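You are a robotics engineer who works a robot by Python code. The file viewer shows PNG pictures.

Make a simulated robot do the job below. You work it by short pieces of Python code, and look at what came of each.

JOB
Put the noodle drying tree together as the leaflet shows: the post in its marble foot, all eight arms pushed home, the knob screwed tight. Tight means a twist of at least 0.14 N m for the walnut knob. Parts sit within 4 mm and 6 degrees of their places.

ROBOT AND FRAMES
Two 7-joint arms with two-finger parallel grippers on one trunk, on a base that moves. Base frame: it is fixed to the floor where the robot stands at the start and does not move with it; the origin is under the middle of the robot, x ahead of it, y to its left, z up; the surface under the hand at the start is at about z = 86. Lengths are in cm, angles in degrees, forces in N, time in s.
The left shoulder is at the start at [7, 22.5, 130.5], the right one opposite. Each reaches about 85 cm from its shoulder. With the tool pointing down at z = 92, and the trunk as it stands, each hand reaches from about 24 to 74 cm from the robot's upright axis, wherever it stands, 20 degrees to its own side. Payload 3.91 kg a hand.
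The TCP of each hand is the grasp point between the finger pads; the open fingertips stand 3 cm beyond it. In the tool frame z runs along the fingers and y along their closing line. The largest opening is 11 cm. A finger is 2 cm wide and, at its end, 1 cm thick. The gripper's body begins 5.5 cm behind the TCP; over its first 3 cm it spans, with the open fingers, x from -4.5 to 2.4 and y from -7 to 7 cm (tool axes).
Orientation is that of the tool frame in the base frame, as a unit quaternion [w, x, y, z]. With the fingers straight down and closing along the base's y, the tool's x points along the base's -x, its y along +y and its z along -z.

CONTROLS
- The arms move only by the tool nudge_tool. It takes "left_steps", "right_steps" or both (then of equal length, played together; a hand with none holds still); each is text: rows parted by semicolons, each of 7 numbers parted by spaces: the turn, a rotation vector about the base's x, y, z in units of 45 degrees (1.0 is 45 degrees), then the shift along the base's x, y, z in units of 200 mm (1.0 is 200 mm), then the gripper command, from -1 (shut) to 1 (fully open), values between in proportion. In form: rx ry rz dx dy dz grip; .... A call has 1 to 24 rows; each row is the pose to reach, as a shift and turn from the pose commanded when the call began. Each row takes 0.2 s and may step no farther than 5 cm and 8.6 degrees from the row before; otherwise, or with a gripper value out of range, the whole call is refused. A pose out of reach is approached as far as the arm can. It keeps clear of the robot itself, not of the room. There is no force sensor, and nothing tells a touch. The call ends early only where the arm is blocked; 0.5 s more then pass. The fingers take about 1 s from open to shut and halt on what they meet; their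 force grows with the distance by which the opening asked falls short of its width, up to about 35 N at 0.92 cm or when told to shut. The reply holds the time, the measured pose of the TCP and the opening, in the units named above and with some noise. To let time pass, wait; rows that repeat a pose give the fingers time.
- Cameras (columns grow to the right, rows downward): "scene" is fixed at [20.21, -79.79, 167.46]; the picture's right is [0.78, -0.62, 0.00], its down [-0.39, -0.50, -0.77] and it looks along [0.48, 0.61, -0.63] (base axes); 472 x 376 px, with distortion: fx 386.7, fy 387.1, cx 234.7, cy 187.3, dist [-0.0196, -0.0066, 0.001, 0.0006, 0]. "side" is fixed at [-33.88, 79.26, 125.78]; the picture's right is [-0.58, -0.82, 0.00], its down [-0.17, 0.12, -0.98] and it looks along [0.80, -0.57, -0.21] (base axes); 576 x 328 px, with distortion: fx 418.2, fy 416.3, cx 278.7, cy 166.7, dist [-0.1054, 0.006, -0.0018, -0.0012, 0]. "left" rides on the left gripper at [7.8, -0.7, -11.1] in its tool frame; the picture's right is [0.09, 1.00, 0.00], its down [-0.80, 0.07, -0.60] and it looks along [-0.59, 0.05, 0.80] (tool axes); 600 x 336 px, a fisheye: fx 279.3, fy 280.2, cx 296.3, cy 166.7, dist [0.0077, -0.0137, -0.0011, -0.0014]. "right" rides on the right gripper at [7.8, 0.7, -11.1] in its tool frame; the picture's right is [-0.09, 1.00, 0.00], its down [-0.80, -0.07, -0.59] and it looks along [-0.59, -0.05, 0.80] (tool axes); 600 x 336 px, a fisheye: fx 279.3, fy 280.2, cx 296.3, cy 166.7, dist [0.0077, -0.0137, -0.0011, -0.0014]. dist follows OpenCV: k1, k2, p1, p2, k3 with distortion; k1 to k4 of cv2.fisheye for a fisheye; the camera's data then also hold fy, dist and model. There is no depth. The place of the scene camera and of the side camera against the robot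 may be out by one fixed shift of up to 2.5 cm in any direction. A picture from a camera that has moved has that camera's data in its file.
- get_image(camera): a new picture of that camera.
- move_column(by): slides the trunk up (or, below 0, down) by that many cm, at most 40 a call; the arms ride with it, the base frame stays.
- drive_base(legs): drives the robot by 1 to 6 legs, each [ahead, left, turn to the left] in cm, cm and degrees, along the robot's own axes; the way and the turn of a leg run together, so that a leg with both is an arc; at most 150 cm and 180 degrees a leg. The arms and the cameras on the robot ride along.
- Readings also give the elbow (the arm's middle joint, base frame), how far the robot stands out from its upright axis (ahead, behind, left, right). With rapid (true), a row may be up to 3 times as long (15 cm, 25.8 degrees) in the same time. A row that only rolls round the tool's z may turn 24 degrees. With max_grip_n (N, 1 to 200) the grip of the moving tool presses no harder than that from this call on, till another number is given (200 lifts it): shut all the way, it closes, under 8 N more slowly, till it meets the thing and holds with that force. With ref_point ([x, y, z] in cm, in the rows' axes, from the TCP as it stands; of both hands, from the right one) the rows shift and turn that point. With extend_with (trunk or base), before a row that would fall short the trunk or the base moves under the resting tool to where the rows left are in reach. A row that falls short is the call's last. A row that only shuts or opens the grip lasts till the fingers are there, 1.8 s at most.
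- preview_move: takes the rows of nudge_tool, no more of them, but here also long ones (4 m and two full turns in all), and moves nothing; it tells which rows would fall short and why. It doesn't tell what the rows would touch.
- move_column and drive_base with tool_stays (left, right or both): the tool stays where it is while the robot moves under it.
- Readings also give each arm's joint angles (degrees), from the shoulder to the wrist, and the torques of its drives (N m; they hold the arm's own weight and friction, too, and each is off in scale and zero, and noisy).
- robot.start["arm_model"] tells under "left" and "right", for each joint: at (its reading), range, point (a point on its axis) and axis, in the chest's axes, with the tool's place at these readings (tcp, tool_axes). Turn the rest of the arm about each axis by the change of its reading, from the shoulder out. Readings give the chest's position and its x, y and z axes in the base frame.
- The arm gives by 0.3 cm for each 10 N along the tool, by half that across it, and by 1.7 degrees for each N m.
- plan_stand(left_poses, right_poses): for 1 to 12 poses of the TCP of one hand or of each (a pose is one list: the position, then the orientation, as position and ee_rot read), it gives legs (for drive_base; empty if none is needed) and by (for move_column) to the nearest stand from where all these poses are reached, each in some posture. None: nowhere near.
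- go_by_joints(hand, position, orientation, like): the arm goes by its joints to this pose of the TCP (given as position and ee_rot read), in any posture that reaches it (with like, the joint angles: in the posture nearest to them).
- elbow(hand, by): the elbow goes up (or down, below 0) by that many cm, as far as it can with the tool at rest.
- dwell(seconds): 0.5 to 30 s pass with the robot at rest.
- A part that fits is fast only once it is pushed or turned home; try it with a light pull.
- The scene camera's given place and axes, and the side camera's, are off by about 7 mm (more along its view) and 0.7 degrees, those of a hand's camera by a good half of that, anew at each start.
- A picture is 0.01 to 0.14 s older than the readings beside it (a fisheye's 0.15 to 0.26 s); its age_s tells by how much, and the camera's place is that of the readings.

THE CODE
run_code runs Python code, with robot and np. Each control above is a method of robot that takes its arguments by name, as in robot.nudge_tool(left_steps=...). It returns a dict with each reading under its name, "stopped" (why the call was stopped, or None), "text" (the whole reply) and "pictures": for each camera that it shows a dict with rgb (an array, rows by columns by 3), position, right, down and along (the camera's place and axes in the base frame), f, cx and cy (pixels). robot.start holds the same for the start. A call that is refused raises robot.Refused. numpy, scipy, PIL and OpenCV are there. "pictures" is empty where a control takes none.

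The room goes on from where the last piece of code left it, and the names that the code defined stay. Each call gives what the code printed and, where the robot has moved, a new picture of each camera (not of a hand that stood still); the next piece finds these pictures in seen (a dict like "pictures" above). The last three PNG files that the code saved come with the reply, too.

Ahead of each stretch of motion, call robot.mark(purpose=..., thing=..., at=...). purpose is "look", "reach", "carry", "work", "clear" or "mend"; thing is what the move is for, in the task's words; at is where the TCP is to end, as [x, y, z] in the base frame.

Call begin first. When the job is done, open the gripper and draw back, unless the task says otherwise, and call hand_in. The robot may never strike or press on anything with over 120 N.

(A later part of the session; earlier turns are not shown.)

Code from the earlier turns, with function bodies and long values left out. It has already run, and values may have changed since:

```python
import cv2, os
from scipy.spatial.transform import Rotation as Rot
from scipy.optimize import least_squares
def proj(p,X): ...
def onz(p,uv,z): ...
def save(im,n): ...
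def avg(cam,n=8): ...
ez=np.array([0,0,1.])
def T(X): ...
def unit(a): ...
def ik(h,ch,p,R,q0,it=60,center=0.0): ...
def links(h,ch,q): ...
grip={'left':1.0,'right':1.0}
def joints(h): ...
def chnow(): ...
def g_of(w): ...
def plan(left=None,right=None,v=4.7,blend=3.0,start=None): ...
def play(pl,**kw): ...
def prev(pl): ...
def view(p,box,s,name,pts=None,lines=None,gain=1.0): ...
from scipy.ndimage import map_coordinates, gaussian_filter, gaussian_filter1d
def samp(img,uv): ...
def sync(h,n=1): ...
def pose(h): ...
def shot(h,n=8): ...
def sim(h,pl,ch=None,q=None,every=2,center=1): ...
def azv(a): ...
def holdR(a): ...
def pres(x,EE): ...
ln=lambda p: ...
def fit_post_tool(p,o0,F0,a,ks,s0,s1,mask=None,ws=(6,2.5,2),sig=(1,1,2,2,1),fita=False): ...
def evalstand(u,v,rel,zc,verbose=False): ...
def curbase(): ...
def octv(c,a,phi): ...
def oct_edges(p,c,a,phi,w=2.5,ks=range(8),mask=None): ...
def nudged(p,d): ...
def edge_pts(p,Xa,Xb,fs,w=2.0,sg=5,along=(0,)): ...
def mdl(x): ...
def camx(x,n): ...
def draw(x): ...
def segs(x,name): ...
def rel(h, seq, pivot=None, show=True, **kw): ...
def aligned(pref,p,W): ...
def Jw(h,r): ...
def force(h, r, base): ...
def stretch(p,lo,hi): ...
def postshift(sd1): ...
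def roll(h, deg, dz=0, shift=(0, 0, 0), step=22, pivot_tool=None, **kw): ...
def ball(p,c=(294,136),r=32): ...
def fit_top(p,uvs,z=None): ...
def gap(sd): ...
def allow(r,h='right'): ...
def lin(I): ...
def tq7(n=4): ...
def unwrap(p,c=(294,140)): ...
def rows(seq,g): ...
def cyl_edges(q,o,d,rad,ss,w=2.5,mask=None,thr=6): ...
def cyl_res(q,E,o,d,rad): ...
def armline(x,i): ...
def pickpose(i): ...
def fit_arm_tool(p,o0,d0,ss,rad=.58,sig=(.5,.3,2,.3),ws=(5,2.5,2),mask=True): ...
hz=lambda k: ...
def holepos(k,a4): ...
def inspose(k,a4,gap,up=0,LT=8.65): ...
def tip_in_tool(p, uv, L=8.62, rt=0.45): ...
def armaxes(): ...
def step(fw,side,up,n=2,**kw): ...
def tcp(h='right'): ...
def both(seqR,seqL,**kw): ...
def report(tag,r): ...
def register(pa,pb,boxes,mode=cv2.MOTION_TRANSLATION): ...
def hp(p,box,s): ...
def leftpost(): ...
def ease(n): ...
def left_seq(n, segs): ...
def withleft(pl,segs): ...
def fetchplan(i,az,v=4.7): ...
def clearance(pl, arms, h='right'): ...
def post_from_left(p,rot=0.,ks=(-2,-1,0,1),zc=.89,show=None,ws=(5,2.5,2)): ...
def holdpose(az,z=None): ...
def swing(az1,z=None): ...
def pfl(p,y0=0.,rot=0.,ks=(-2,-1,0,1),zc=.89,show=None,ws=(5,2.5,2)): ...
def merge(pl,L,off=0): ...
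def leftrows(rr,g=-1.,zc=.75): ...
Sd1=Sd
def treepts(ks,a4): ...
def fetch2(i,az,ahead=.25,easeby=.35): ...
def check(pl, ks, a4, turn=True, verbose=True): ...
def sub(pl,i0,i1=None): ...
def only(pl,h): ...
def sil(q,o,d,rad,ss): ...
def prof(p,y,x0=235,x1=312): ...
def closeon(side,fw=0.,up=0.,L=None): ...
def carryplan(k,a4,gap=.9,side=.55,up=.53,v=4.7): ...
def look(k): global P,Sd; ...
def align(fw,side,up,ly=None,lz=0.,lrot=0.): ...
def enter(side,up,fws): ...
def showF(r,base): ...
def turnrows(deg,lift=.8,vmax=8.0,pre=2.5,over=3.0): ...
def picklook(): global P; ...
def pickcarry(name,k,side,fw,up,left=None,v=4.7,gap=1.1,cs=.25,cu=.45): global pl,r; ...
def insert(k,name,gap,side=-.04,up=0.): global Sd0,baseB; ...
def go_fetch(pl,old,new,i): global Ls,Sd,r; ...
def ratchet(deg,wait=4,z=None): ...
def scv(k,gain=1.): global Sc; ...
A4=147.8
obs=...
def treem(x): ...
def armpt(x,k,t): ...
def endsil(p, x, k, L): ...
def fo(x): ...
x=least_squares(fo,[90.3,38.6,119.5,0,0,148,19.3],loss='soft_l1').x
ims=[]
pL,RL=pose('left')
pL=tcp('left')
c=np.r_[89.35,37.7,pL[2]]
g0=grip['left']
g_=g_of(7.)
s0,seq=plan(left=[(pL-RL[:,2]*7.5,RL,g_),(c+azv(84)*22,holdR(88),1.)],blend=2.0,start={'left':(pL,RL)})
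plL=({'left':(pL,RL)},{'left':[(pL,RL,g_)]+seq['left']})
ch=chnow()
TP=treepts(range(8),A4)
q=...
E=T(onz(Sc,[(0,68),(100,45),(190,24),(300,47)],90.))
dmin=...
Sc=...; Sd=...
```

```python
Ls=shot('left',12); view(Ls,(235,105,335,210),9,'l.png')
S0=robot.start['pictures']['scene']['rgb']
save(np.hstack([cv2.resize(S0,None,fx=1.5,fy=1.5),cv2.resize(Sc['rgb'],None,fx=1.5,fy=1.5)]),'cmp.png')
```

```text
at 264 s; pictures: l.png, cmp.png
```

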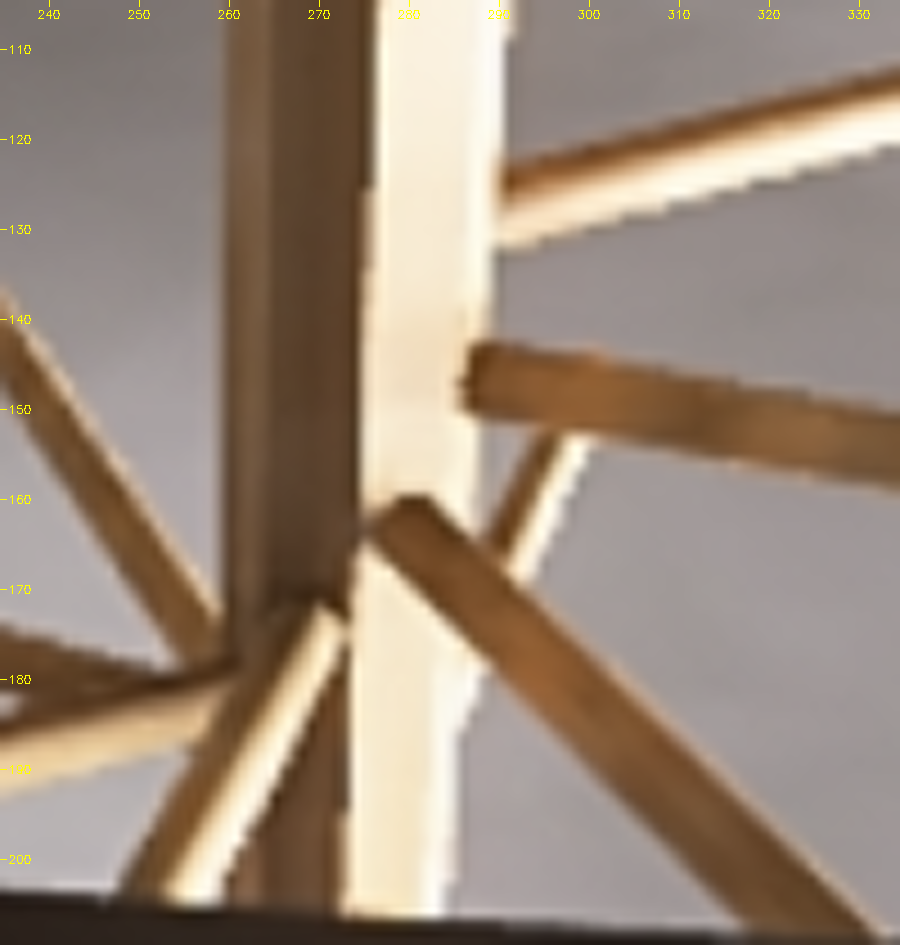

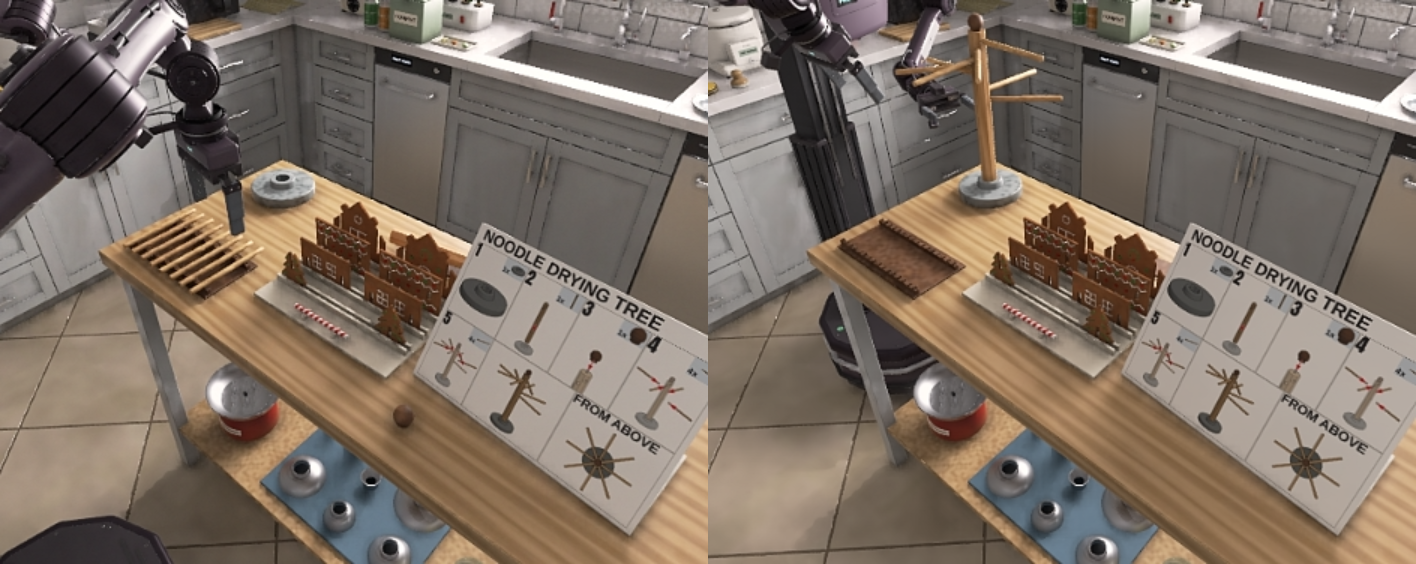

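Request:
hand_in()

```text
Handed in.
```

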